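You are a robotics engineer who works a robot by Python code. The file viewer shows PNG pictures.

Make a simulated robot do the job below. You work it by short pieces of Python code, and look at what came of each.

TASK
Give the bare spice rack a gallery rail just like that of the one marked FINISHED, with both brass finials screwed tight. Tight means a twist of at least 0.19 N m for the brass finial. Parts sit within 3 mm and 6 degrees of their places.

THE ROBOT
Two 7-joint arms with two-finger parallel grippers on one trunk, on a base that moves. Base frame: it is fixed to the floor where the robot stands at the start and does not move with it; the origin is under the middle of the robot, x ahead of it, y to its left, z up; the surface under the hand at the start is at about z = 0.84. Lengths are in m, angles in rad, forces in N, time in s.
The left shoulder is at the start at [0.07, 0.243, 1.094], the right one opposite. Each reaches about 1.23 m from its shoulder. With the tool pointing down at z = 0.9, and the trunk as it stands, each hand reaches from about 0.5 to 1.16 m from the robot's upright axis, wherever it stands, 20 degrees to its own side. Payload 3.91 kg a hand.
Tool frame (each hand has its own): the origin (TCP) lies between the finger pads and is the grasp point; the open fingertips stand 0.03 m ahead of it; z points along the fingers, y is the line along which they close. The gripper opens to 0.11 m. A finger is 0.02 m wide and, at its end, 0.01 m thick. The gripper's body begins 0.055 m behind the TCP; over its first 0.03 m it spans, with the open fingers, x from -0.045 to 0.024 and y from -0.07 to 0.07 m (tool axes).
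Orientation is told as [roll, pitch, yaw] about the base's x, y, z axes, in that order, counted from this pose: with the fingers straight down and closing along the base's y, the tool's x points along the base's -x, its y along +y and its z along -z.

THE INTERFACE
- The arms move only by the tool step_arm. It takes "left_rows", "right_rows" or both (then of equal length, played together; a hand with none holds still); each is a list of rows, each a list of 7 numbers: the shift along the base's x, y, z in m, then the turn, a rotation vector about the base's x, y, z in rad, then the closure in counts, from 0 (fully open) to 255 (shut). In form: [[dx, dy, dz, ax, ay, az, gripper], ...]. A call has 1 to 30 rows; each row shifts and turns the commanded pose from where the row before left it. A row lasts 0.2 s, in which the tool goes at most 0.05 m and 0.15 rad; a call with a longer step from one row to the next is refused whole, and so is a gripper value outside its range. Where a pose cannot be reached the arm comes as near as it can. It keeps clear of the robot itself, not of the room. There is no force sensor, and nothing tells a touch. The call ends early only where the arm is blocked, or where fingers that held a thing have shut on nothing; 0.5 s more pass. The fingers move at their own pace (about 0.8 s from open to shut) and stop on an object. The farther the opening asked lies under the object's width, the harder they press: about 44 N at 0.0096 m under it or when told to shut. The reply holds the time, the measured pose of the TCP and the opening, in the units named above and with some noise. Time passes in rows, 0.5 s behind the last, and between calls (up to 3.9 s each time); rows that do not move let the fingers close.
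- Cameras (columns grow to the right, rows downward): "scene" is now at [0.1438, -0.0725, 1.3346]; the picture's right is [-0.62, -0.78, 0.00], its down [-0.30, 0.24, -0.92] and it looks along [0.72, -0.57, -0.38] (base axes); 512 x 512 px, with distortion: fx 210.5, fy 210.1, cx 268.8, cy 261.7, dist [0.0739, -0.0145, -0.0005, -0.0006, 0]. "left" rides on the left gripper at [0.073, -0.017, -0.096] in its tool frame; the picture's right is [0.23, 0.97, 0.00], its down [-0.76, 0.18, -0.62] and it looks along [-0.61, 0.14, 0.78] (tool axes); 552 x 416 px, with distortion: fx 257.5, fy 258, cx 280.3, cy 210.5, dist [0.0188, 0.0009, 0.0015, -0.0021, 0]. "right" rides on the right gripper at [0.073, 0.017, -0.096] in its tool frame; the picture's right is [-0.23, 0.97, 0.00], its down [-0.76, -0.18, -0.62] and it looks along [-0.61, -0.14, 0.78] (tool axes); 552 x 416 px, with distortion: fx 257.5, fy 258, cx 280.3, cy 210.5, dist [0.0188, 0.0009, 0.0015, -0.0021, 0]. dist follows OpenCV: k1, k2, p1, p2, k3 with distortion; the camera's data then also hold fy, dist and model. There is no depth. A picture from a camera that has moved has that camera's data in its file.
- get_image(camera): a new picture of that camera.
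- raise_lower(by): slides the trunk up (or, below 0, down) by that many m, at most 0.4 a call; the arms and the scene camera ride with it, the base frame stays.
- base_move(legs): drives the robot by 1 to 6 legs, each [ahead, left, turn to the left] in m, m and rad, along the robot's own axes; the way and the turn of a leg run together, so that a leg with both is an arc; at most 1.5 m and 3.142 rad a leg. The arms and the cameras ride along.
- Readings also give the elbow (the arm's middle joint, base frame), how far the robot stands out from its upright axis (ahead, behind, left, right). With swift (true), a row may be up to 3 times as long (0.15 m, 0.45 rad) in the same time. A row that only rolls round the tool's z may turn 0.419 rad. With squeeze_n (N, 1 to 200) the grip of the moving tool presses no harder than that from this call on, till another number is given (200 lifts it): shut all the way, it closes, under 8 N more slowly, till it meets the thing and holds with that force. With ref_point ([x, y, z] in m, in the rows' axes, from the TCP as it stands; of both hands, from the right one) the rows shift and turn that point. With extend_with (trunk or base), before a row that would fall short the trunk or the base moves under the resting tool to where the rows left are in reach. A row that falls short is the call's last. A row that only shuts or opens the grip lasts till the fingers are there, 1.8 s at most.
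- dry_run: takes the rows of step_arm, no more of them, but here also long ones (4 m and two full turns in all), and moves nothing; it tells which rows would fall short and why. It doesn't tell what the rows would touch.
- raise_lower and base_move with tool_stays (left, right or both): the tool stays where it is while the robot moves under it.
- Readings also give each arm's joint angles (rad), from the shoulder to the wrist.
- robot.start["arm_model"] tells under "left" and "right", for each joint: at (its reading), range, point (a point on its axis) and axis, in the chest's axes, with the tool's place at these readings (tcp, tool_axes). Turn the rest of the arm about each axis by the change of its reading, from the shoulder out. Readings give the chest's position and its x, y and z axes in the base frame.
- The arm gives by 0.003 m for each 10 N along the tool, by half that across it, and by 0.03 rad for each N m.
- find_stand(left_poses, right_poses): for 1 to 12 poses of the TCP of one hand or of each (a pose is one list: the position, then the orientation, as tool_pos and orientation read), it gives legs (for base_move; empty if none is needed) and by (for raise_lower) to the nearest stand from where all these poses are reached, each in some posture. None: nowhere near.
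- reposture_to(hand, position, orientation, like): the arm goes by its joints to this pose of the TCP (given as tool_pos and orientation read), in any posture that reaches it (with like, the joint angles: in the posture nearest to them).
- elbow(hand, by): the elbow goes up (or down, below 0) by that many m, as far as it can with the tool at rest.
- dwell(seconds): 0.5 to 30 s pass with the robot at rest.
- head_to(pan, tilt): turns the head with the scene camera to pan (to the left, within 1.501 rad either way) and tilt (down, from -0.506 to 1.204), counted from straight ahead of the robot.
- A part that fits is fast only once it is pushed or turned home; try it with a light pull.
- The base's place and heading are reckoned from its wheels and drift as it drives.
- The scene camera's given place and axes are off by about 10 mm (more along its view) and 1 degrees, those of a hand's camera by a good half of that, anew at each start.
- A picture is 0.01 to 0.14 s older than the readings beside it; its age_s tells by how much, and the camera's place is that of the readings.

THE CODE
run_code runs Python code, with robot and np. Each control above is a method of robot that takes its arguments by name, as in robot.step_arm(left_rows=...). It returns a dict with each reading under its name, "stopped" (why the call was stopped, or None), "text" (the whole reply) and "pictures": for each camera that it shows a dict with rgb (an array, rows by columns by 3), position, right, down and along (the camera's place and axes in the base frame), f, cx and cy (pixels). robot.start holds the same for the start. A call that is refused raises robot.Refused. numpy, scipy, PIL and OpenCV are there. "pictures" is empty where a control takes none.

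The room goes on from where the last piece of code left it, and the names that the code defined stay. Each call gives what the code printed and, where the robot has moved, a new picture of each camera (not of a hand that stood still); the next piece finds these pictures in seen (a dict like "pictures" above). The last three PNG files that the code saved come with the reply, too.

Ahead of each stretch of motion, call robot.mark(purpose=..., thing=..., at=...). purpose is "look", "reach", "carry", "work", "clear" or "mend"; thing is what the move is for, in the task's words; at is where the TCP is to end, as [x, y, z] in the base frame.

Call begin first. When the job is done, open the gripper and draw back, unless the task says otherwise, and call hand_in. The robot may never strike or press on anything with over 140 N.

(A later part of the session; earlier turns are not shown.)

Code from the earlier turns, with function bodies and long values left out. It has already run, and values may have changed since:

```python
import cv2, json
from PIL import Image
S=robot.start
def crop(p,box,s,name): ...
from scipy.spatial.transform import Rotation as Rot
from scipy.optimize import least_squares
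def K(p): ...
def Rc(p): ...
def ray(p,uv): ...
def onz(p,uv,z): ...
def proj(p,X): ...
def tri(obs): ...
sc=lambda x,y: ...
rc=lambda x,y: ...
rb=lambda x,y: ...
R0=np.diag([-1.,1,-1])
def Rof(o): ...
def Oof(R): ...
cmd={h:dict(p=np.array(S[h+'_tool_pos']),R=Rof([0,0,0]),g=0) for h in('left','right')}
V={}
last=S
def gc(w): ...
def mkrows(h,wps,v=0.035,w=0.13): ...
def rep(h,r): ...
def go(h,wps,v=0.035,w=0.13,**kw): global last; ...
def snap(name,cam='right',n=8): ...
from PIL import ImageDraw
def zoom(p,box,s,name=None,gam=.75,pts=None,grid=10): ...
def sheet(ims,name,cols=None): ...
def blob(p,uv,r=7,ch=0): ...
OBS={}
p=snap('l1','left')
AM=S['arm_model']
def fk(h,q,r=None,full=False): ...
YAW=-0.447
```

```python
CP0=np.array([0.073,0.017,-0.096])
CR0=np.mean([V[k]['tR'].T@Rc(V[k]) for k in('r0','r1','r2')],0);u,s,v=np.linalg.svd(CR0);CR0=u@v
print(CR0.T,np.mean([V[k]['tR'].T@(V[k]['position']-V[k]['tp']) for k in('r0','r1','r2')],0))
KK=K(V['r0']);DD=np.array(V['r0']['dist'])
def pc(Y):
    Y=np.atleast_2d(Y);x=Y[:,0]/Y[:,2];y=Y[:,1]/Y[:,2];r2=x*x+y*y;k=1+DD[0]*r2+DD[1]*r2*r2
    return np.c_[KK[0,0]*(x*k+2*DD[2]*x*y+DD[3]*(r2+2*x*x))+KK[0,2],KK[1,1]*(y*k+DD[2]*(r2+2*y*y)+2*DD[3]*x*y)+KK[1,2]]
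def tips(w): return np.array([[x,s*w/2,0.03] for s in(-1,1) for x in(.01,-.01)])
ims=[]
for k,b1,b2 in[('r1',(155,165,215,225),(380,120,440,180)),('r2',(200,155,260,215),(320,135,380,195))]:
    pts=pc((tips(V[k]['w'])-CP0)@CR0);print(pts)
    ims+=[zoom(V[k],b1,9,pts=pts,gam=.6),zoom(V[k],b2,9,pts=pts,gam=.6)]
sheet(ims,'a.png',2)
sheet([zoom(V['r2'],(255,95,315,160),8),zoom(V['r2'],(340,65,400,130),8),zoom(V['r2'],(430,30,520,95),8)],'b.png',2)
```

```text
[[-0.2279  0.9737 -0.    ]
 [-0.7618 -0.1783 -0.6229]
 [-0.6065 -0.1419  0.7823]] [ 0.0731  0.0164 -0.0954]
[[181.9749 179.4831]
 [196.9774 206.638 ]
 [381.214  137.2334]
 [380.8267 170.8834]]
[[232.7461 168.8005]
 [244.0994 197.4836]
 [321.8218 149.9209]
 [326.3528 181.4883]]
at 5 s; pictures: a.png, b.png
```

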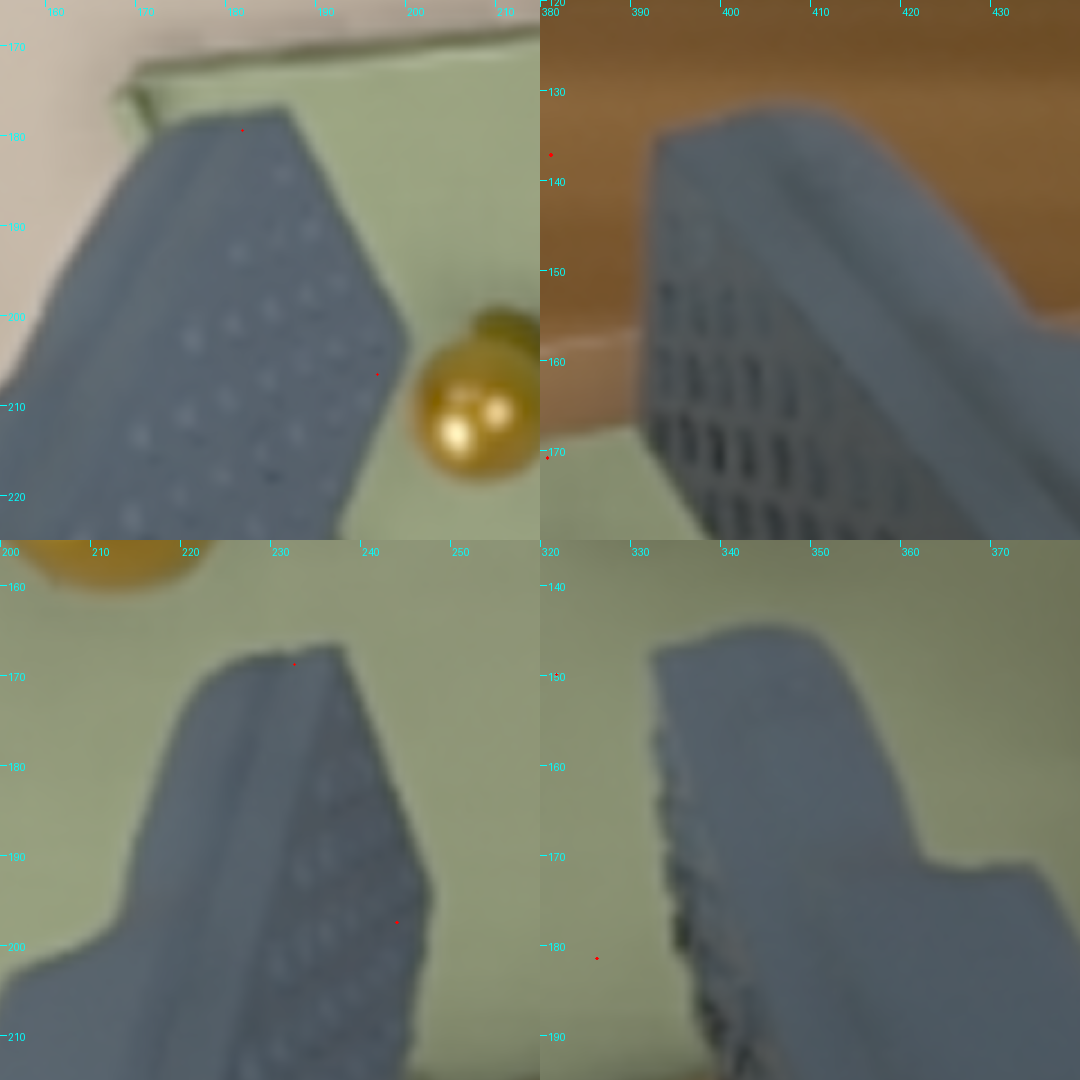

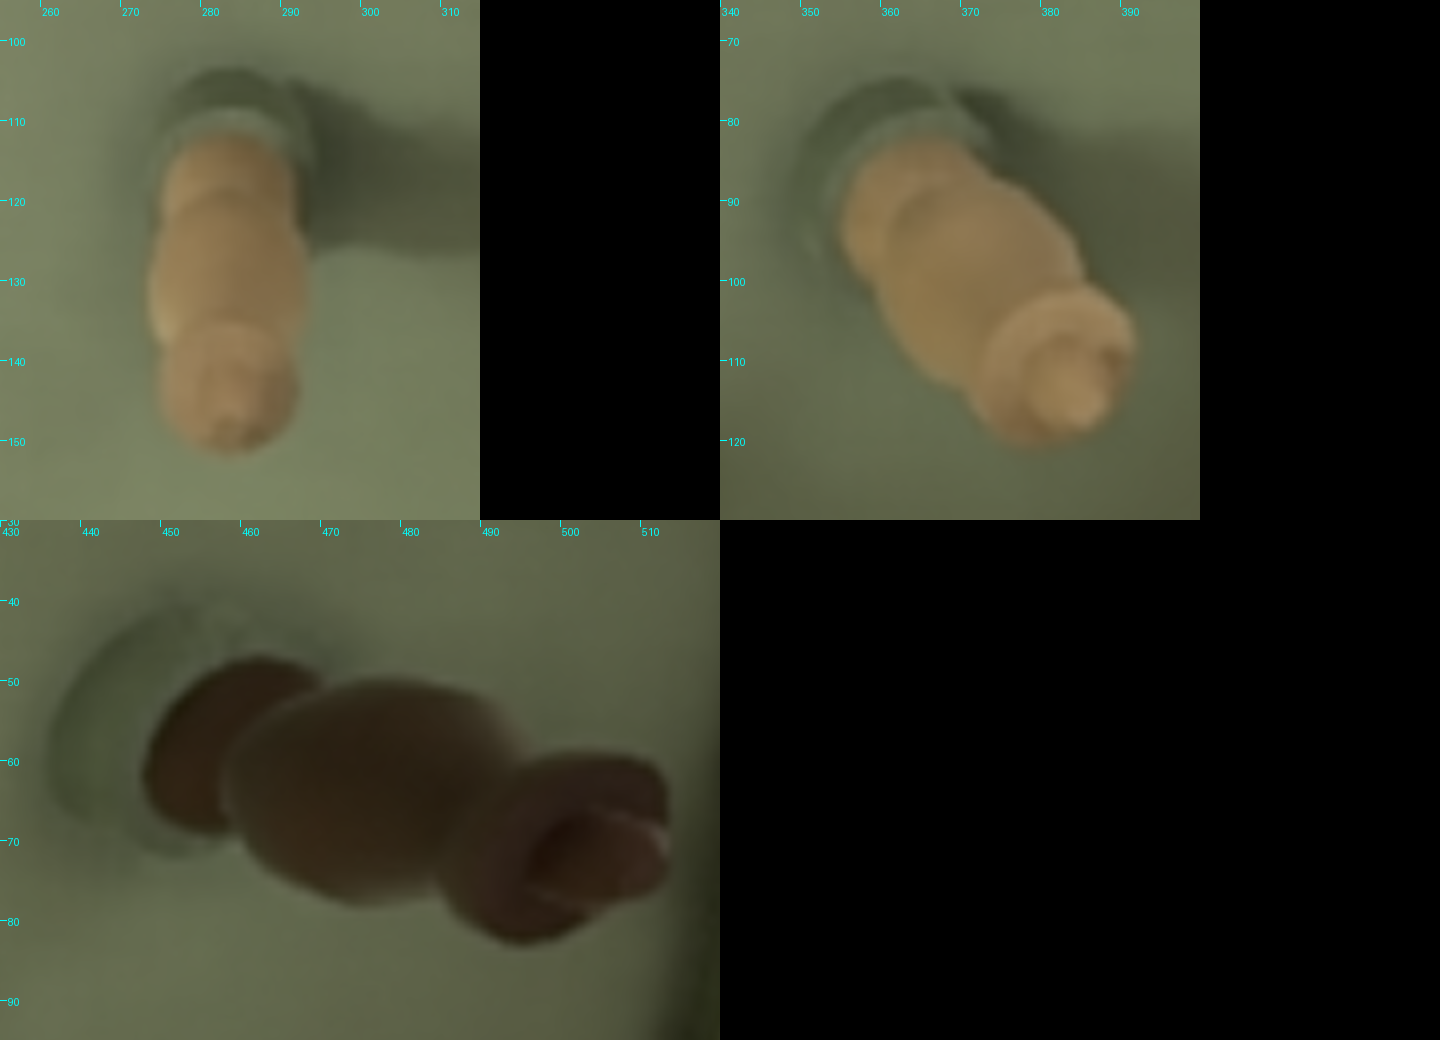

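```python
from scipy.ndimage import map_coordinates, gaussian_filter1d
def unp(uv):
    n=cv2.undistortPoints(np.array(uv,float).reshape(-1,1,2),KK,DD)[:,0];d=np.c_[n,np.ones(len(n))];return d/np.linalg.norm(d,axis=1)[:,None]
def ball(p,uv,r,angs=(0,360),dr=3):
    a=p['f32'];E=[]
    for t in np.radians(np.arange(angs[0],angs[1],6)):
        s=np.arange(r-dr,r+dr,.1);xs=uv[0]+s*np.cos(t);ys=uv[1]+s*np.sin(t)
        pr=np.array([map_coordinates(a[...,c],[ys,xs],order=1) for c in range(3)])
        g=np.linalg.norm(gaussian_filter1d(pr,6,order=1,axis=1,mode='nearest'),axis=0);i=g.argmax();E.append((xs[i],ys[i]))
    E=np.array(E);D=unp(E)
    f=lambda x:(np.arccos(D@unp([x[:2]])[0])-x[2])*257
    o=least_squares(f,[uv[0],uv[1],r/257],loss='cauchy',f_scale=.3,x_scale=[1,1,.004],diff_step=1e-4)
    return o.x[:2],o.x[2],np.median(abs(o.fun)),E
ims=[]
for k,n,uv,r,an in[('r0','f1',(211.5,251),6.3,(-30,210)),('r0','f2',(243.2,253.5),6.3,(-30,210)),('r1','f1',(208.6,210.3),8,(-30,220)),('r1','f2',(246,207.2),8,(-30,220)),('r2','f1',(157,165),14,(0,270)),('r2','f2',(212,146),14,(-20,250)),('r0','F',(96,254.3),9,(0,270)),('r1','F',(66,222.5),11.5,(0,270))]:
    c,al,e,E=ball(V[k],uv,r,an);OBS[k,n]=c;print(k,n,c,al,e)
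    ims.append(zoom(V[k],(int(uv[0])-20,int(uv[1])-20,int(uv[0])+20,int(uv[1])+20),7,pts=list(E)+[c]))
sheet(ims,'a.png',4)
for k,n,uv,r in[('r1','R0',(228.4,255.4),3),('r1','R1',(264.5,252.8),3),('r1','R2',(301.2,250.2),3),('r1','R3',(338.7,247.5),3),('r1','R4',(377.3,244.8),3),('r2','R1',(267.8,225.5),5),('r2','R2',(324.2,211),5),('r2','R4',(457.5,176.5),6)]:
    c,d=blob(V[k],uv,r);OBS[k,n]=c;print(k,n,c,d)
OBS['r0','sR']=np.array((258.3,175.8));OBS['r1','sR']=np.array((215.8,57.8))
TIP=[(.1102,-1,1,(186.8,176.7)),(.1102,-1,-1,(200.7,202.7)),(.1102,1,1,(392.3,135.0)),(.1102,1,-1,(390.8,167.7)),(.0495,-1,1,(238.2,166.4)),(.0495,-1,-1,(248.3,194.0)),(.0495,1,1,(332.0,147.2))]
CPn=np.array([0.0731,0.0168,-0.0957])
def toolpose(p):
    # mean of the tool reading and of the tool pose implied by the camera's data
    R2=Rc(p)@CR0.T;R=Rot.from_matrix([p['tR'],R2]).mean().as_matrix()
    return (p['tp']+p['position']-R@CPn)/2,R
def BA(OBS,extra=None,verbose=True):
    global CP,CR,PT,POSE,FG
    views=sorted({k for k,n in OBS});names=sorted({n for k,n in OBS if sum(1 for kk,nn in OBS if nn==n)>1})
    ob=[(k,n,uv) for (k,n),uv in OBS.items() if n in names]
    X0=[tri([(V[k],uv) for k,nn,uv in ob if nn==n])[0] for n in names];TP={k:toolpose(V[k]) for k in views}
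    def un(x):
        cp=CPn+x[:3];cr=CR0@Rot.from_rotvec(x[3:6]).as_matrix();fg=x[6:9]
        d=x[9:9+6*len(views)].reshape(-1,6)
        po={k:(TP[k][0]+d[i,:3],Rot.from_rotvec(d[i,3:]).as_matrix()@TP[k][1]) for i,k in enumerate(views)}
        return cp,cr,fg,d,po,dict(zip(names,x[9+6*len(views):].reshape(-1,3)))
    def f(x):
        cp,cr,fg,d,po,pt=un(x);r=[]
        Y=np.array([((pt[n]-po[k][0])@po[k][1]-cp)@cr for k,n,uv in ob]);r.append((pc(Y)-np.array([o[2] for o in ob])).ravel()/.25)
        Y=np.array([(np.array([sx*(.01+fg[0]),sy*(w/2+fg[1]),.03+fg[2]])-cp)@cr for w,sy,sx,uv in TIP]);r.append((pc(Y)-np.array([t[3] for t in TIP])).ravel()/.4)
        r+=[x[:3]/.005,x[3:6]/.008,fg/[.001,.002,.001],(d/([.0005]*3+[.0015]*3)).ravel()]
        if extra: r.append(np.array(extra(pt)).ravel())
        return np.concatenate(r)
    o=least_squares(f,np.r_[np.zeros(9+6*len(views)),np.ravel(X0)],x_scale=.001)
    CP,CR,FG,d,POSE,PT=un(o.x);sd=np.sqrt(np.diag(np.linalg.inv(o.jac.T@o.jac)))
    print('cost',o.cost,'n',len(o.fun)-len(o.x),'mount',o.x[:9]*1e3,'sd',sd[:9]*1e3)
    if verbose:
        for i,k in enumerate(views): print(k,np.round(d[i]*1e3,1))
        for i,n in enumerate(names): print(n,PT[n],np.round(sd[9+6*len(views)+3*i:][:3]*1e3,1))
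    for (k,n,uv),e in zip(ob,o.fun[:2*len(ob)].reshape(-1,2)*.25):
        if np.hypot(*e)>.5: print('res',k,n,e)
BA(OBS)
```

```text
r0 f1 [211.7312 251.1748] 0.02337988702755882 0.1398516278980872
r0 f2 [243.4014 253.5217] 0.02440551973090653 2.3599791337040665
r1 f1 [208.8281 210.7866] 0.02861494530326495 0.2581838801512976
r1 f2 [245.9307 207.4203] 0.030831092621746433 0.1363114684757263
r2 f1 [156.9683 165.6985] 0.04513427194083183 0.11593832090731465
r2 f2 [211.9283 146.9245] 0.05028512418030111 0.20024688685712147
r0 F [ 96.2809 254.0595] 0.02514550851272864 0.09267818950656659
r1 F [ 66.0218 222.6512] 0.02900606890177888 0.08279782390947955
r1 R0 [228.4146 255.7259] 3.3433979
r1 R1 [264.4845 253.1129] 3.5923524
r1 R2 [301.191  250.4543] 3.5116224
r1 R3 [338.7013 247.5948] 3.175866
r1 R4 [377.3437 244.7762] 3.6777644
r2 R1 [267.757 225.543] 5.5616813
r2 R2 [324.0936 211.0477] 5.9910083
r2 R4 [457.1991 176.5871] 7.3653226
cost 4.216452535981335 n 28 mount [  0.3475  -3.2449   0.5321 -12.6838  -1.743   -8.4478  -0.4549   1.0233  -0.0196] sd [0.5716 0.5187 1.2039 2.859  3.2175 1.9869 0.1098 0.2528 0.981 ]
r0 [ 0.1 -0.   0.1  0.1 -0.4  0.3]
r1 [-0.2 -0.1  0.1 -0.5  0.  -0.5]
r2 [ 0.   0.1 -0.2  0.1  0.   0. ]
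F [ 0.6448 -0.8883  0.9366] [1.  1.9 2. ]
R1 [ 0.8706 -0.7239  0.8693] [2.1 1.8 3. ]
R2 [ 0.8926 -0.6606  0.8692] [2.8 1.4 3.6]
R4 [ 0.9375 -0.533   0.8678] [2.9 1.1 3.1]
f1 [ 0.7442 -0.7569  0.8705] [0.8 1.  1.7]
f2 [ 0.7636 -0.7005  0.8704] [0.8 0.9 1.7]
h1 [ 0.6009 -0.5508  0.8552] [0.8 0.7 2.1]
h2 [ 0.6303 -0.4892  0.8536] [1.  0.8 2.3]
h3 [ 0.6597 -0.4271  0.8525] [1.2 1.1 2.5]
sR [ 0.5724 -0.6126  0.9229] [0.7 0.6 1.7]
at 5 s; pictures: a.png
```

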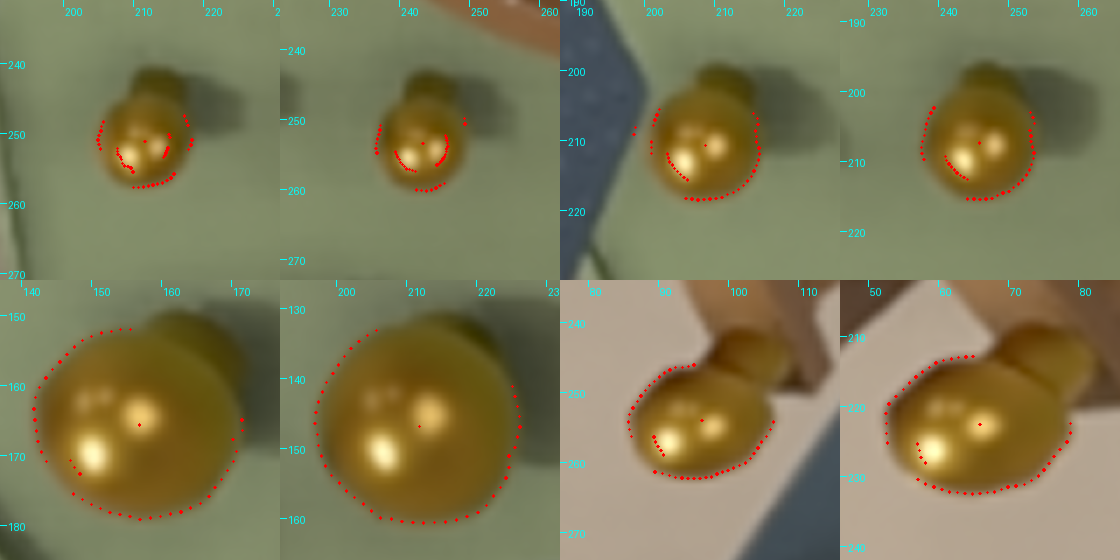

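```python
def extra(pt):
    r=[(pt['h1'][2]-pt['h3'][2])/.0003,(pt['f1'][2]-pt['f2'][2])/.0002,(pt['R1'][2]-pt['R4'][2])/.0004]
    r+=list((pt['h1']+pt['h3']-2*pt['h2'])/.0001)+list((2*pt['R1']+pt['R4']-3*pt['R2'])/.0003)
    return r
BA(OBS,extra)
def pose(k): return POSE[k] if k in POSE else toolpose(V[k])
def cam(k):
    t,R=pose(k);return t+R@CP,R@CR
def PJ(k,X):
    o,R=cam(k);return pc((np.atleast_2d(X)-o)@R)
def RY(k,uv):
    o,R=cam(k);return o,R@unp([uv])[0]
def OZ(k,uv,z):
    o,d=RY(k,uv);return o+d*(z-o[2])/d[2]
def TR(obs):
    A=np.zeros((3,3));b=np.zeros(3)
    for k,uv in obs:
        o,d=RY(k,uv);M=np.eye(3)-np.outer(d,d);A+=M;b+=M@o
    X=np.linalg.solve(A,b);return X,np.round([PJ(k,X)[0]-uv for k,uv in obs],2).tolist()
for n,a,b in[('t1',(291.3,225.6),(283.5,148.7)),('t2',(342.5,221.7),(385.3,116.5)),('t3',(394.3,217.4),(511,72.5)),('b1',(290.6,211),(283.4,130.5)),('b2',(338.3,207.5),(372.3,100.5)),('b3',(387.3,204),(477,63.8)),('c3',(392.6,214),(500.5,70.8)),('c2',(341.2,218.4),(382,111))]:
    print(n,TR([('r1',a),('r2',b)]))
print('ball r',np.linalg.norm(cam('r2')[0]-PT['f2'])*np.sin(.0503))
print('post top',TR([('r0',(259.2,168.5)),('r1',(220,53.8))]),'panel',TR([('r0',rc(235,478)),('r1',(213.5,152.5))]))
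print('sL',OZ('r1',(528,54.5),PT['sR'][2]),OZ('r1',(512.5,52.5),.903),'R0',OZ('r1',OBS['r1','R0'],PT['R1'][2]))
print('tray corner',TR([('r1',(210.5,268)),('r2',(185,245))]),TR([('r1',(400,255)),('r2',(500,193))]))
print('finished base corner',TR([('r0',(135.8,222)),('r1',(119.5,190.5)),('r2',(32,161.5))]))
for uv in[(473.5,165),(474,179),(241.5,237.5),(243,227)]: print(OZ('r2',uv,PT['R1'][2]))
```

```text
cost 5.6724003327811285 n 37 mount [  0.4311  -3.3024   0.5306 -13.0789  -1.3246  -8.0628  -0.4512   1.0335  -0.0199] sd [0.5625 0.4669 1.2027 2.822  2.8865 1.8611 0.1098 0.2525 0.981 ]
r0 [ 0.1 -0.1  0.   0.4 -0.5 -0.2]
r1 [-0.2 -0.1  0.1 -0.5  0.1 -0.5]
r2 [ 0.1  0.2 -0.2 -0.   0.1  0.4]
F [ 0.6449 -0.8886  0.9362] [1.  1.9 1.9]
R1 [ 0.8713 -0.7244  0.8687] [1.6 1.4 2.3]
R2 [ 0.8931 -0.6606  0.8687] [1.7 1.1 2.3]
R4 [ 0.9368 -0.5331  0.8687] [2.1 0.9 2.3]
f1 [ 0.7443 -0.757   0.8703] [0.8 1.  1.6]
f2 [ 0.7637 -0.7005  0.8703] [0.8 0.8 1.6]
h1 [ 0.6011 -0.5508  0.8543] [0.8 0.6 2. ]
h2 [ 0.6302 -0.4892  0.8542] [0.9 0.7 2. ]
h3 [ 0.6592 -0.4276  0.8542] [1.  0.9 2. ]
sR [ 0.5724 -0.6126  0.9229] [0.7 0.6 1.7]
t1 (array([ 0.7872, -0.635 ,  0.9198]), [[-0.16, 0.07], [0.28, -0.2]])
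t2 (array([ 0.8115, -0.5682,  0.9186]), [[-0.15, -0.03], [0.34, -0.04]])
t3 (array([ 0.83  , -0.5025,  0.9228]), [[0.28, 0.18], [-0.87, -0.13]])
b1 (array([ 0.7865, -0.6348,  0.8882]), [[-0.04, 0.01], [0.07, -0.04]])
b2 (array([ 0.8091, -0.5682,  0.8896]), [[-0.02, -0.0], [0.04, -0.01]])
b3 (array([ 0.8307, -0.5029,  0.8917]), [[-0.31, -0.15], [0.81, 0.04]])
c3 (array([ 0.831 , -0.5025,  0.9142]), [[-0.04, -0.02], [0.11, 0.01]])
c2 (array([ 0.8085, -0.5682,  0.9147]), [[0.01, 0.0], [-0.01, 0.0]])
ball r 0.01271834786647533
post top (array([ 0.5721, -0.6122,  0.9052]), [[0.17, -0.06], [-0.21, 0.14]]) panel (array([ 0.6431, -0.6612,  0.936 ]), [[-0.07, 0.04], [0.08, -0.06]])
sL [ 0.6883 -0.3658  0.9229] [ 0.6897 -0.3653  0.903 ] R0 [ 0.8493 -0.7878  0.8687]
tray corner (array([ 0.8133, -0.7853,  0.9158]), [[2.36, -3.84], [-3.12, 6.43]]) (array([ 1.0018, -0.4993,  0.8532]), [[0.18, 0.21], [-0.44, -0.27]])
finished base corner (array([ 0.6636, -0.8779,  0.8445]), [[0.5, -0.25], [-0.08, -0.37], [-0.54, 1.13]])
[ 0.9328 -0.5173  0.8687]
[ 0.9499 -0.5209  0.8687]
[ 0.8665 -0.762   0.8687]
[ 0.855  -0.7486  0.8687]
at 5 s; pictures: none, as the robot has not moved
```

```python
robot.mark(purpose='reach',thing='light spindle',at=[0.7866,-0.635,0.91])
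r=go('right',[([0.7868,-0.635,0.94],None,gc(.035),.03),([0.7868,-0.635,0.91],None,None,.015)])
snap('r3');zoom(V['r3'],(200,100,400,300),5,'a.png')
```

```text
t 6.2 stop None pos [ 0.783  -0.6323  0.9097] ori [-0.004, 0.0, -0.446] w 0.0347 | err mm [-3.8  2.7 -0.3] mrad [-3.6  1.7  1. ] q [-0.733, 2.208, 0.3, 1.534, 2.1, -1.101, 0.616]
at 6 s; pictures: scene, right, a.png
```

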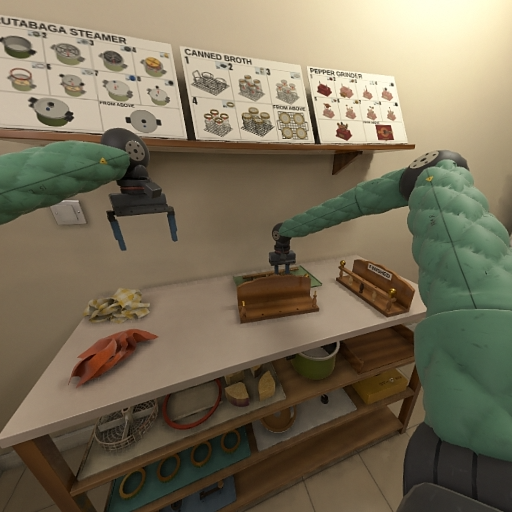

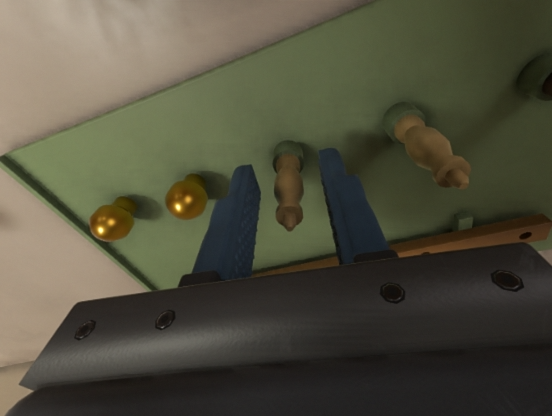

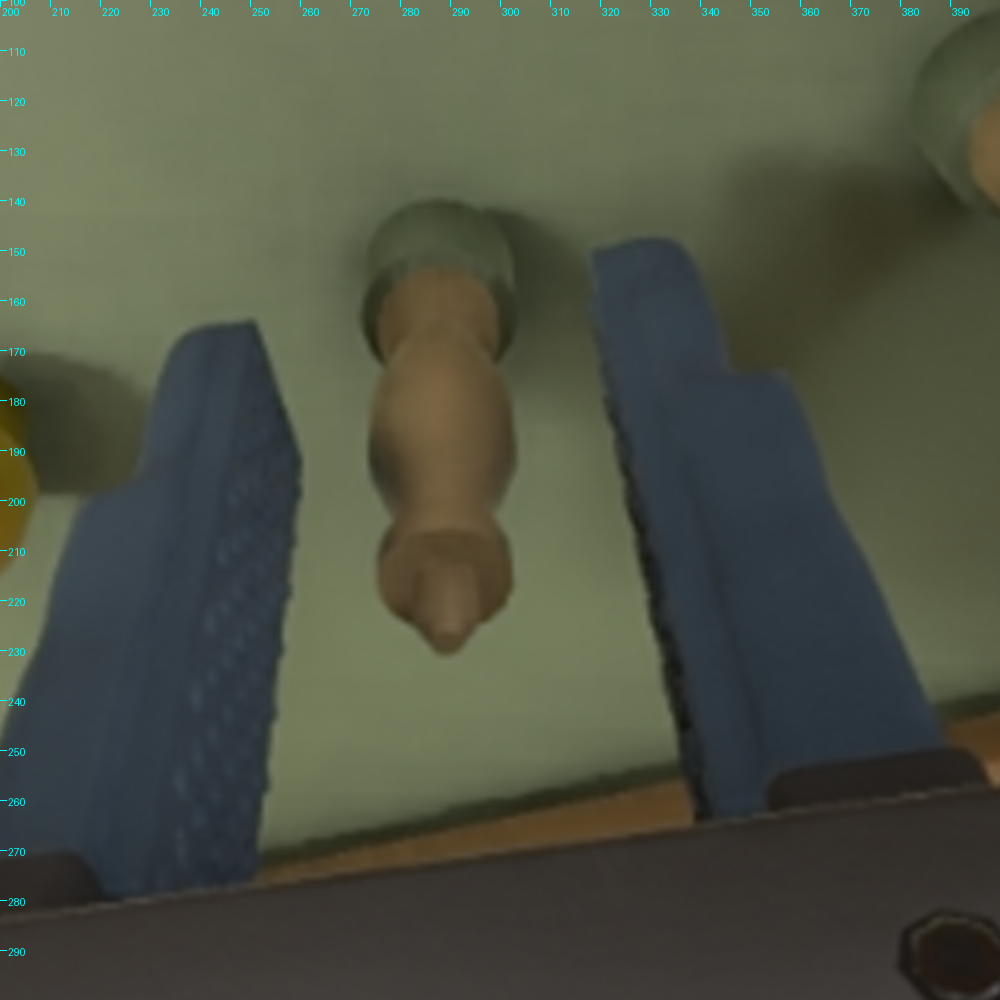

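```python
for k,n,uv,r,an in[('r3','f1',(111.5,223),19.5,(0,270)),('r3','f2',(186,199.5),20,(-20,250))]:
    c,al,e,E=ball(V[k],uv,r,an,dr=4);OBS[k,n]=c;print(k,n,c,al,e)
OBS['r3','R4']=blob(V['r3'],(525,235),8)[0];print(OBS['r3','R4'])
TIP+=[(.0347,-1,1,(250.8,163.8)),(.0347,-1,-1,(260.2,191.8)),(.0347,1,1,(318.2,150))]
OBS['r1','t1']=np.array((291.3,225.6));OBS['r2','t1']=np.array((283.5,148.7));OBS['r3','t1']=np.array((289.2,228.3))
BA(OBS,extra)
zoom(V['r3'],(375,95,485,200),9,'a.png',gam=.6)
sheet([zoom(V['r1'],(0,75,55,120),10,gam=.55),zoom(V['r0'],(15,15,70,60),10,gam=.6),zoom(V['r3'],(495,205,552,250),10,gam=.6,pts=[OBS['r3','R4']]),zoom(V['r1'],(50,180,110,240),9,gam=.6)],'b.png',2)
```

```text
r3 f1 [111.8256 222.1595] 0.058073223020183036 0.30687410208566884
r3 f2 [186.4045 199.665 ] 0.0707884779830205 0.16422032810012582
[524.8656 235.9721]
cost 7.9726229647002125 n 52 mount [  0.5904  -3.2207   0.1827 -12.9211  -1.8386  -7.9732  -0.4235   1.1698  -0.0118] sd [0.4302 0.3495 1.1137 2.2004 2.1941 1.7257 0.092  0.1658 0.9808]
r0 [ 0.1 -0.   0.   0.5 -0.1 -0.3]
r1 [-0.2 -0.3  0.1 -0.2  0.2 -0.8]
r2 [ 0.1  0.  -0.3 -0.3 -0.  -0.4]
r3 [ 0.1  0.2  0.2 -0.3 -0.2  0.9]
F [ 0.6445 -0.8888  0.9364] [0.9 1.8 1.8]
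R1 [ 0.8713 -0.7248  0.8684] [1.1 1.  1.7]
R2 [ 0.8933 -0.661   0.8684] [1.2 0.7 1.7]
R4 [ 0.9371 -0.5333  0.8684] [1.5 0.7 1.7]
f1 [ 0.7441 -0.7574  0.8702] [0.6 0.8 1.3]
f2 [ 0.7635 -0.7008  0.8702] [0.5 0.6 1.4]
h1 [ 0.601  -0.5508  0.854 ] [0.6 0.5 1.9]
h2 [ 0.6301 -0.4892  0.854 ] [0.7 0.6 1.9]
h3 [ 0.6592 -0.4275  0.854 ] [0.9 0.8 1.9]
sR [ 0.5722 -0.6127  0.9229] [0.5 0.5 1.6]
t1 [ 0.7868 -0.6351  0.9206] [0.7 0.5 1.4]
at 6 s; pictures: a.png, b.png
```

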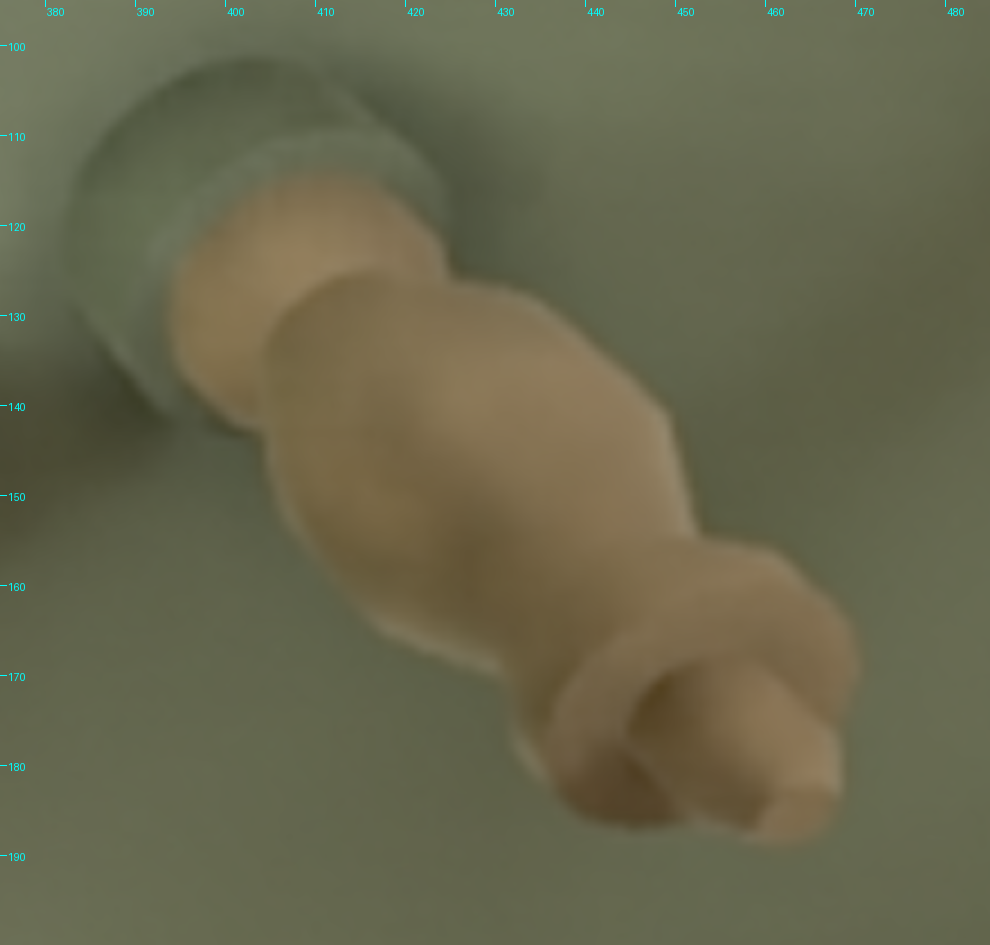

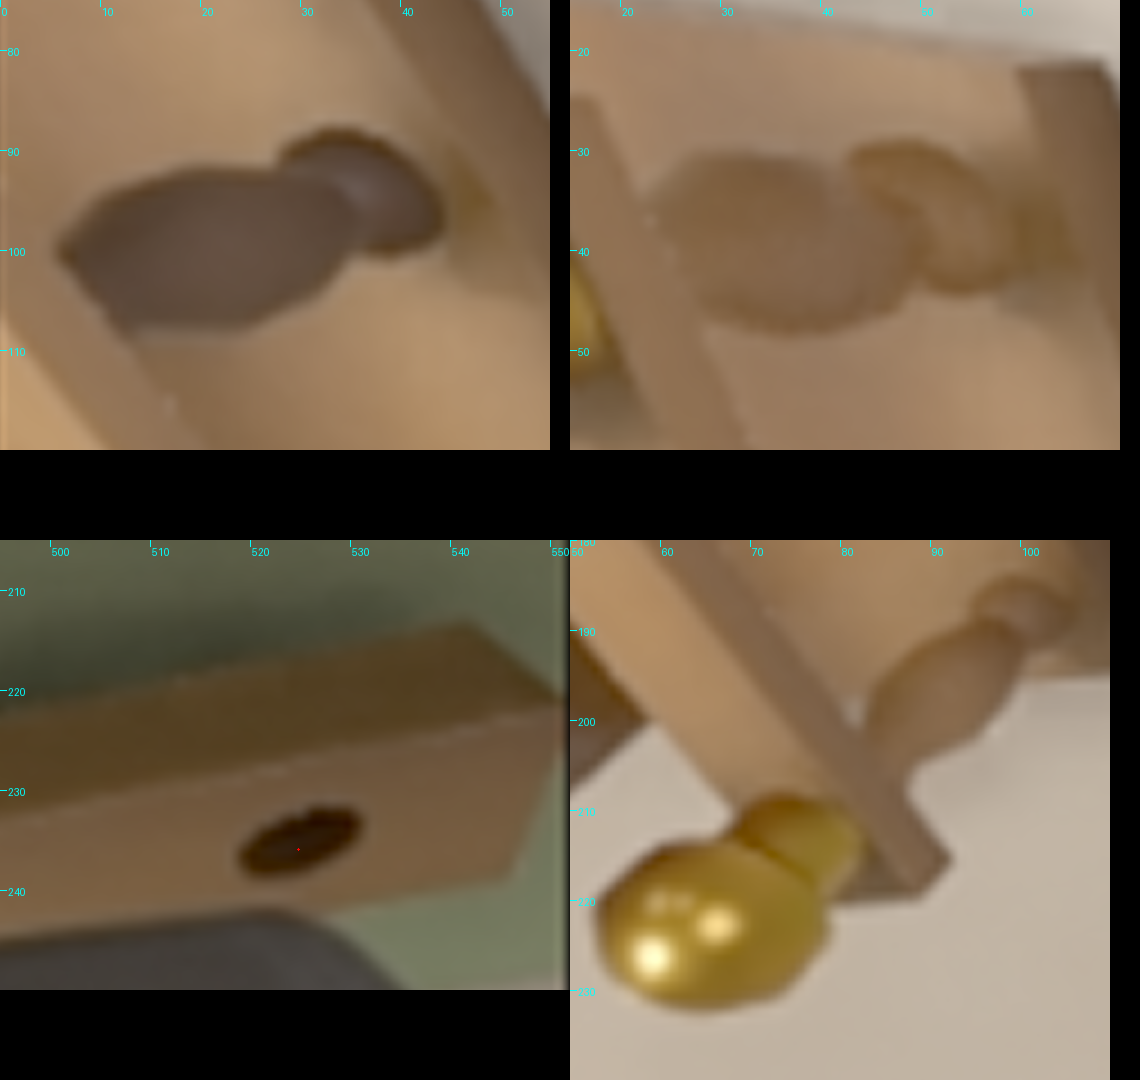

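```python
OBS['r3','R4']=np.array([525.0,235.15]);BA(OBS,extra,False)
def dens(prof,n=6):
    prof=np.array(prof);return np.concatenate([np.linspace(prof[i],prof[i+1],n,endpoint=False) for i in range(len(prof)-1)]+[prof[-1:]])
def axR(t): return Rot.from_rotvec([-t[1],t[0],0]).as_matrix()   # t = lean of the top toward x,y
def sdist(o,R,E,x,prof):
    A=axR(x[3:5]);oo=A.T@(o-x[:3]);D=unp(E)@R.T@A;pr=dens(prof)
    t=(pr[None,:,0]-oo[2])/D[:,2:3];d=np.hypot(oo[0]+t*D[:,0:1],oo[1]+t*D[:,1:2])-pr[None,:,1]
    return d.min(1)/np.linalg.norm(oo)*257
def outline(o,R,x,prof,ss=8,step=10):
    A=axR(x[3:5]);th=np.linspace(0,2*np.pi,48,endpoint=False)
    C=[pc((np.c_[r*np.cos(th),r*np.sin(th),z+0*th]@A.T+x[:3]-o)@R) for z,r in prof]
    lo=np.floor(np.min(C,(0,1)))-3;hi=np.max(C,(0,1))+3;m=np.zeros((int((hi[1]-lo[1])*ss),int((hi[0]-lo[0])*ss)),np.uint8)
    for a,b in zip(C,C[1:]): cv2.fillConvexPoly(m,cv2.convexHull(np.round((np.r_[a,b]-lo)*ss).astype(np.int32)),1)
    c=max(cv2.findContours(m,cv2.RETR_EXTERNAL,cv2.CHAIN_APPROX_NONE)[0],key=len)[:,0]/ss+lo
    t=np.roll(c,-6,0)-np.roll(c,6,0);n=np.c_[t[:,1],-t[:,0]];n/=np.linalg.norm(n,axis=1)[:,None]
    return c[::step],n[::step]
def edges(p,c,n,dr=2.,thr=.012):
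    a=np.log(p['f32']+8);a=np.dstack([a.mean(2)*.5,(a[...,0]-a[...,1])*2,a[...,1]-a[...,2]])
    s=np.arange(-dr-1,dr+1.01,.1);X=c[:,None]+s[None,:,None]*n[:,None]
    pr=np.array([map_coordinates(a[...,k],[X[...,1],X[...,0]],order=1,mode='nearest') for k in range(3)])
    g=np.linalg.norm(gaussian_filter1d(pr,5,order=1,axis=2,mode='nearest'),axis=0)[:,10:-10]*10;i=g.argmax(1)
    ok=(i>0)&(i<g.shape[1]-1)&(g.max(1)>thr)&(c[:,0]>2)&(c[:,0]<549)&(c[:,1]>2)
    return X[np.arange(len(c)),i+10][ok]
PROF=np.array([(.009,.0015),(.005,.003),(0,.003),(0,.0065),(-.003,.0065),(-.008,.0048),(-.02,.008),(-.03,.007),(-.04,.0045),(-.047,.007),(-.05,.007)])
PR0=PROF.copy()
SP={'s1':np.array([.7867,-.635,.912,0,0]),'s2':np.array([.809,-.5683,.912,0,0]),'s3':np.array([.8315,-.502,.912,0,0])}
pairs=[(k,s) for k in('r1','r2','r3') for s in SP if (k,s)!=('r3','s3')]
for it in range(5):
    Es=[edges(V[k],*outline(*cam(k),SP[s],PROF),dr=2.5 if it<2 else 1.2) for k,s in pairs]
    def un(x): return dict(zip(SP,x[:15].reshape(3,5))),PR0+x[15:].reshape(-1,2)
    def f(x):
        sp,pr=un(x);w=np.ones((11,2))*[1/.002,1/.001];w[2:4,0]=1e5
        return np.concatenate([sdist(*cam(k),E,sp[s],pr) for (k,s),E in zip(pairs,Es)]+[.3*(x[15:].reshape(-1,2)*w).ravel(),x[:15].reshape(3,5)[:,3:].ravel()*20,[(x[2]-x[7])*3000,(x[2]-x[12])*3000]])
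    o=least_squares(f,np.r_[np.ravel(list(SP.values())),(PROF-PR0).ravel()],loss='soft_l1',f_scale=.3,x_scale=.001,max_nfev=30);SP,PROF=un(o.x)
print(SP,PROF*1e3,np.median(abs(o.fun)))
sheet([zoom(V['r3'],(375,95,485,200),6,pts=outline(*cam('r3'),SP['s2'],PROF)[0]),zoom(V['r3'],(240,130,350,235),6,pts=outline(*cam('r3'),SP['s1'],PROF)[0])],'a.png')
t,R=pose('r3');print(t,R.T@(SP['s1'][:3]-t))
```

```text
cost 8.005331521868563 n 52 mount [  0.5781  -3.2661   0.1695 -12.7386  -1.586   -7.8767  -0.4243   1.1702  -0.009 ] sd [0.4301 0.3495 1.1138 2.2    2.1935 1.7256 0.092  0.1658 0.9807]
{'s1': array([ 0.7866, -0.635 ,  0.9125,  0.0008, -0.0019]), 's2': array([ 0.8093, -0.5682,  0.9131,  0.0039,  0.0061]), 's3': array([ 0.8324, -0.5017,  0.9125, -0.0157, -0.0022])} [[  8.3144   1.5481]
 [  4.7201   3.1372]
 [  0.       3.    ]
 [  0.0001   6.424 ]
 [ -3.1246   6.338 ]
 [ -9.3543   4.7375]
 [-19.7639   7.956 ]
 [-29.4987   7.8114]
 [-40.5595   5.8232]
 [-44.9675   7.4495]
 [-49.2033   7.3013]] 0.1965482414913012
[ 0.7832 -0.6326  0.9095] [-0.0041 -0.0007 -0.003 ]
at 6 s; pictures: a.png
```

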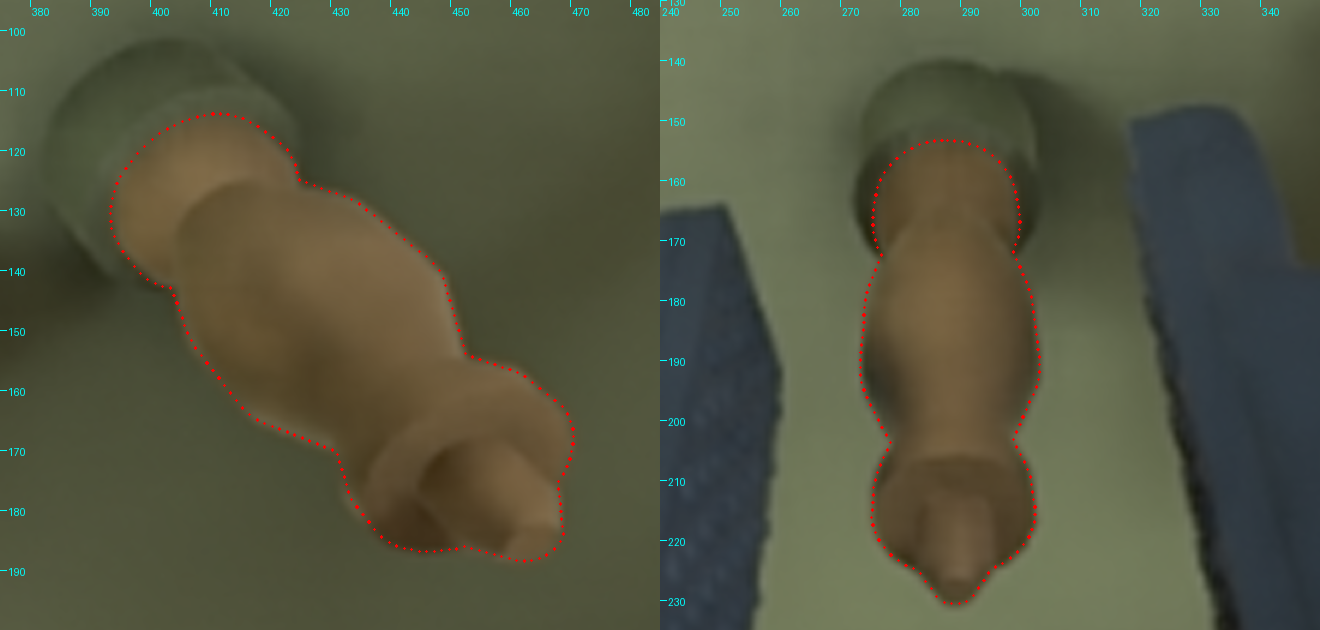

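```python
d=SP['s1'][:3]-t;d[2]=0
q=cmd['right']['p']+d
r=go('right',[(q,None,gc(.026)),(None,None,255)])
snap('r4')
def fitheld(k,x0=None,prof=None,show='a.png'):
    # spindle pose in a tool-fixed frame with z up (tool frame turned by R0)
    prof=PROF if prof is None else prof
    o,R=R0@CP,R0@CR;x=np.array([0,0,.003,0,0.]) if x0 is None else x0.copy();xi=x.copy()
    for it in range(4):
        E=edges(V[k],*outline(o,R,x,prof),dr=3 if it<2 else 1.2)
        s=least_squares(lambda x:np.r_[sdist(o,R,E,x,prof),(x[3:]-xi[3:])*5],x,loss='cauchy',f_scale=.3,x_scale=[.001]*3+[.02]*2);x=s.x
    print('held',x*1e3,np.median(abs(s.fun)),len(E))
    if show: zoom(V[k],(235,105,345,245),7,show,pts=outline(o,R,x,prof)[0],gam=.65)
    return x
H=fitheld('r4')
```

```text
t 7.3 stop None pos [ 0.7867 -0.6359  0.9092] ori [0.0, 0.0, -0.45] w 0.0145 | err mm [-3.5  1.4 -0.8] mrad [ 0.  0. -3.] q [-0.742, 2.21, 0.307, 1.518, 2.107, -1.107, 0.604]
held [ 1.0204 -0.4386  0.5062 11.3769 -7.9024] 0.2143556680195857 116
at 7 s; pictures: scene, right, a.png
```

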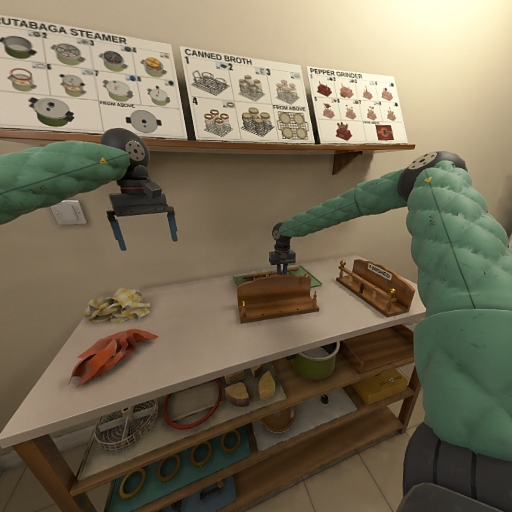

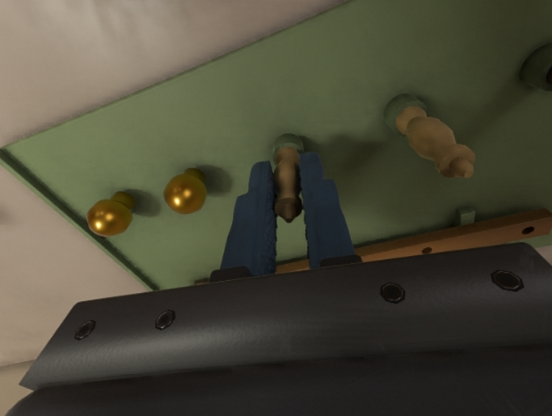

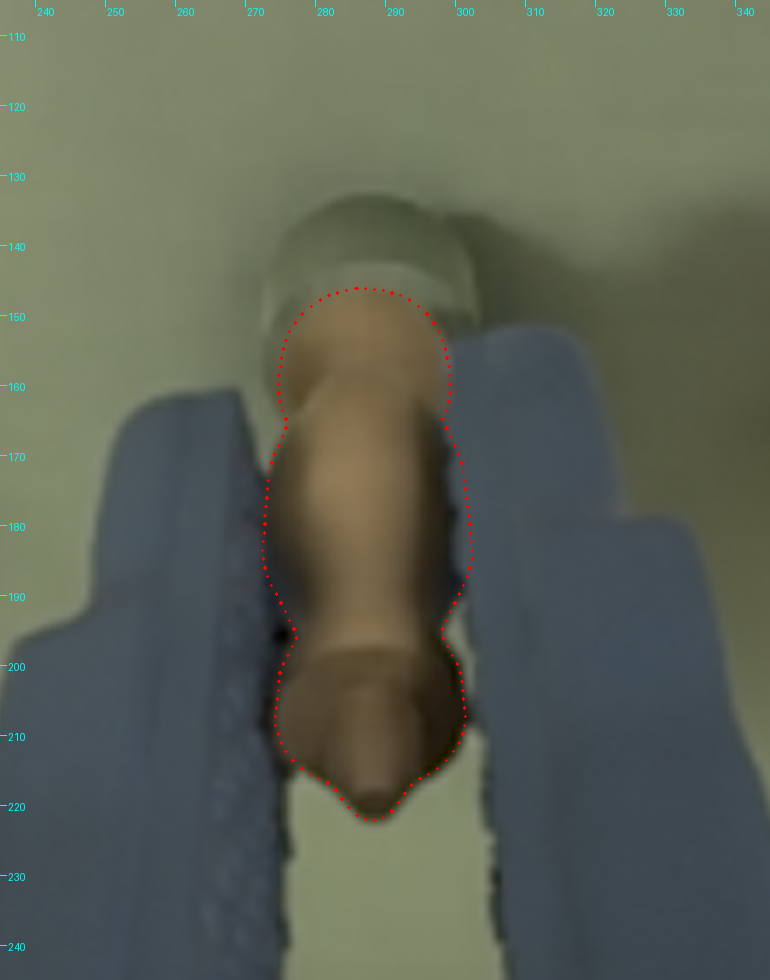

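```python
robot.mark(purpose='carry',thing='light spindle',at=[0.601,-0.551,0.901])
q=cmd['right']['p'].copy()
r=go('right',[(q+[0,0,.025],None,None,.0125),(q+[-.005,.002,.06],None,None,.04),([0.765,-0.626,1.01],None,None,.048),([0.73,-0.61,1.038],None,None,.05),([0.65,-0.573,1.04],None,None,.045),([0.618,-0.56,1.025],None,None,.04),([0.603,-0.553,0.995],None,None,.02)])
snap('r5');H=fitheld('r5')
```

```text
t 10.3 stop None pos [ 0.6007 -0.5543  0.9974] ori [-0.001, 0.002, -0.45] w 0.0145 | err mm [-2.3 -1.3  2.4] mrad [-0.   2.2 -3. ] q [-0.145, 2.073, 0.012, 2.03, 1.965, -1.23, 0.88]
held [ -1.8266  -0.0067   3.9057 -11.8417  -6.9622] 0.33256886846658795 112
at 10 s; pictures: scene, right, a.png
```

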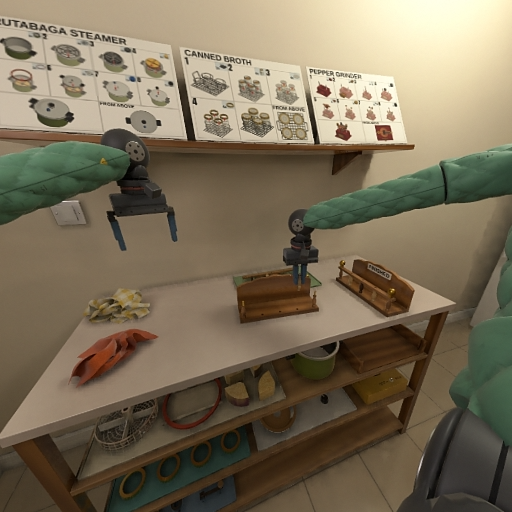

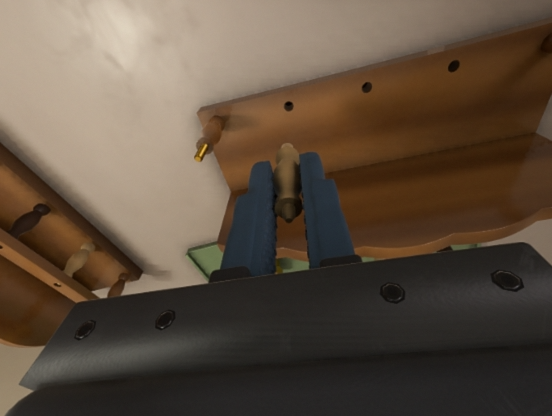

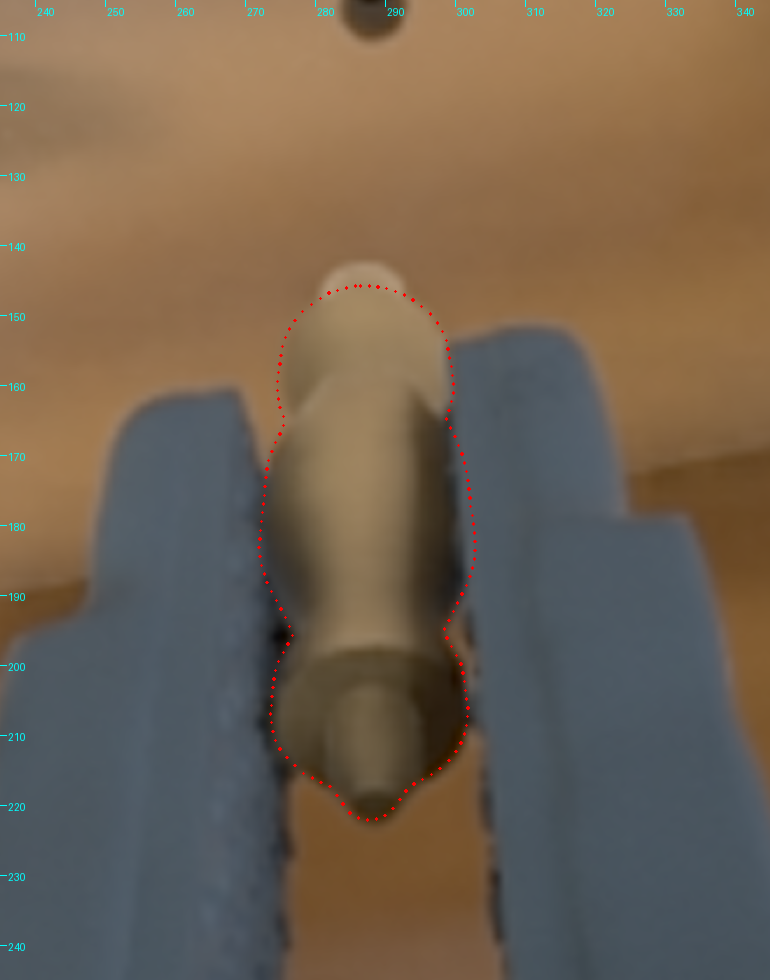

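```python
def hole(k,X,r=.0042,dr=2.,arc=None,n=3):
    X=np.array(X,float);th=np.linspace(0,2*np.pi,48,endpoint=False) if arc is None else np.radians(np.linspace(*arc,36))
    a=V[k]['f32'][...,0]
    for it in range(n):
        c=PJ(k,X+r*np.c_[np.cos(th),np.sin(th),0*th]);t=PJ(k,X+r*np.c_[np.cos(th+.01),np.sin(th+.01),0*th])-c
        nn=np.c_[t[:,1],-t[:,0]];nn/=np.linalg.norm(nn,axis=1)[:,None];nn*=np.sign(((c-PJ(k,X))*nn).sum(1))[:,None]
        d=dr if it==0 else 1.2
        s=np.arange(-d-1,d+1.01,.05);P=c[:,None]+s[None,:,None]*nn[:,None]
        g=gaussian_filter1d(map_coordinates(a,[P[...,1],P[...,0]],order=3,mode='nearest'),6,order=1,axis=1,mode='nearest')[:,20:-20]
        E=P[np.arange(len(c)),g.argmax(1)+20];W=np.array([OZ(k,e,X[2]) for e in E])[:,:2]
        o=least_squares(lambda x:(np.hypot(*(W-x[:2]).T)-x[2])*1e3,[X[0],X[1],r],loss='cauchy',f_scale=.2,x_scale=.001);X[:2]=o.x[:2];r=o.x[2]
    return X,r,E
def addholes(k,names=('h1','h2','h3'),r=.0042):
    for n in names:
        X,rr,E=hole(k,PT[n],r);OBS[k,n]=PJ(k,X)[0];print(k,n,X,'d',round(rr*2e3,2))
for k in('r1','r5'): addholes(k)
BA(OBS,extra)
PF=np.r_[PROF,[(-.0493,.004),(-.059,.004)]]
o,R=R0@CP,R0@CR
sheet([zoom(V['r5'],(255,125,325,235),8,pts=outline(o,R,np.array([-.0005,-.0002,.003,0,-.007]),PF)[0]),zoom(V['r5'],(180,100,240,170),12,pts=PJ('r5',[PT['sR'],PT['sR']-[0,0,.019]]))],'a.png')
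```

```text
r1 h1 [ 0.6012 -0.5508  0.8543] d 8.17
r1 h2 [ 0.6303 -0.4891  0.8542] d 8.31
r1 h3 [ 0.6594 -0.4276  0.8542] d 8.35
r5 h1 [ 0.6015 -0.552   0.8543] d 8.36
r5 h2 [ 0.6308 -0.4902  0.8542] d 8.48
r5 h3 [ 0.66   -0.4283  0.8542] d 8.47
cost 10.022829768623966 n 58 mount [  0.5919  -3.2472   0.1304 -12.6952  -1.6524  -8.3312  -0.4187   1.181   -0.0071] sd [0.4294 0.3454 1.1124 2.1822 2.1685 1.6789 0.0919 0.1655 0.9807]
r0 [ 0.3 -0.2  0.1  0.5 -0.5 -0.7]
r1 [-0.2 -0.4  0.2 -0.4  0.4 -0.5]
r2 [ 0.  -0.  -0.3 -0.5  0.1  0.1]
r3 [ 0.1  0.1  0.3 -0.3 -0.5  0.2]
r5 [-0.2  0.6 -0.3  0.5  0.4  0.6]
F [ 0.6445 -0.8888  0.9367] [0.9 1.8 1.8]
R1 [ 0.8716 -0.7251  0.8681] [1.1 1.  1.7]
R2 [ 0.8935 -0.6611  0.8681] [1.2 0.7 1.7]
R4 [ 0.9372 -0.5331  0.8681] [1.5 0.7 1.7]
f1 [ 0.7441 -0.7574  0.8705] [0.6 0.8 1.3]
f2 [ 0.7634 -0.7008  0.8704] [0.5 0.6 1.3]
h1 [ 0.6011 -0.5512  0.8546] [0.6 0.5 1.7]
h2 [ 0.6301 -0.4895  0.8545] [0.6 0.5 1.7]
h3 [ 0.6592 -0.4278  0.8545] [0.8 0.7 1.7]
sR [ 0.5721 -0.6127  0.9236] [0.5 0.5 1.6]
t1 [ 0.7865 -0.6351  0.9211] [0.7 0.5 1.4]
at 10 s; pictures: a.png
```

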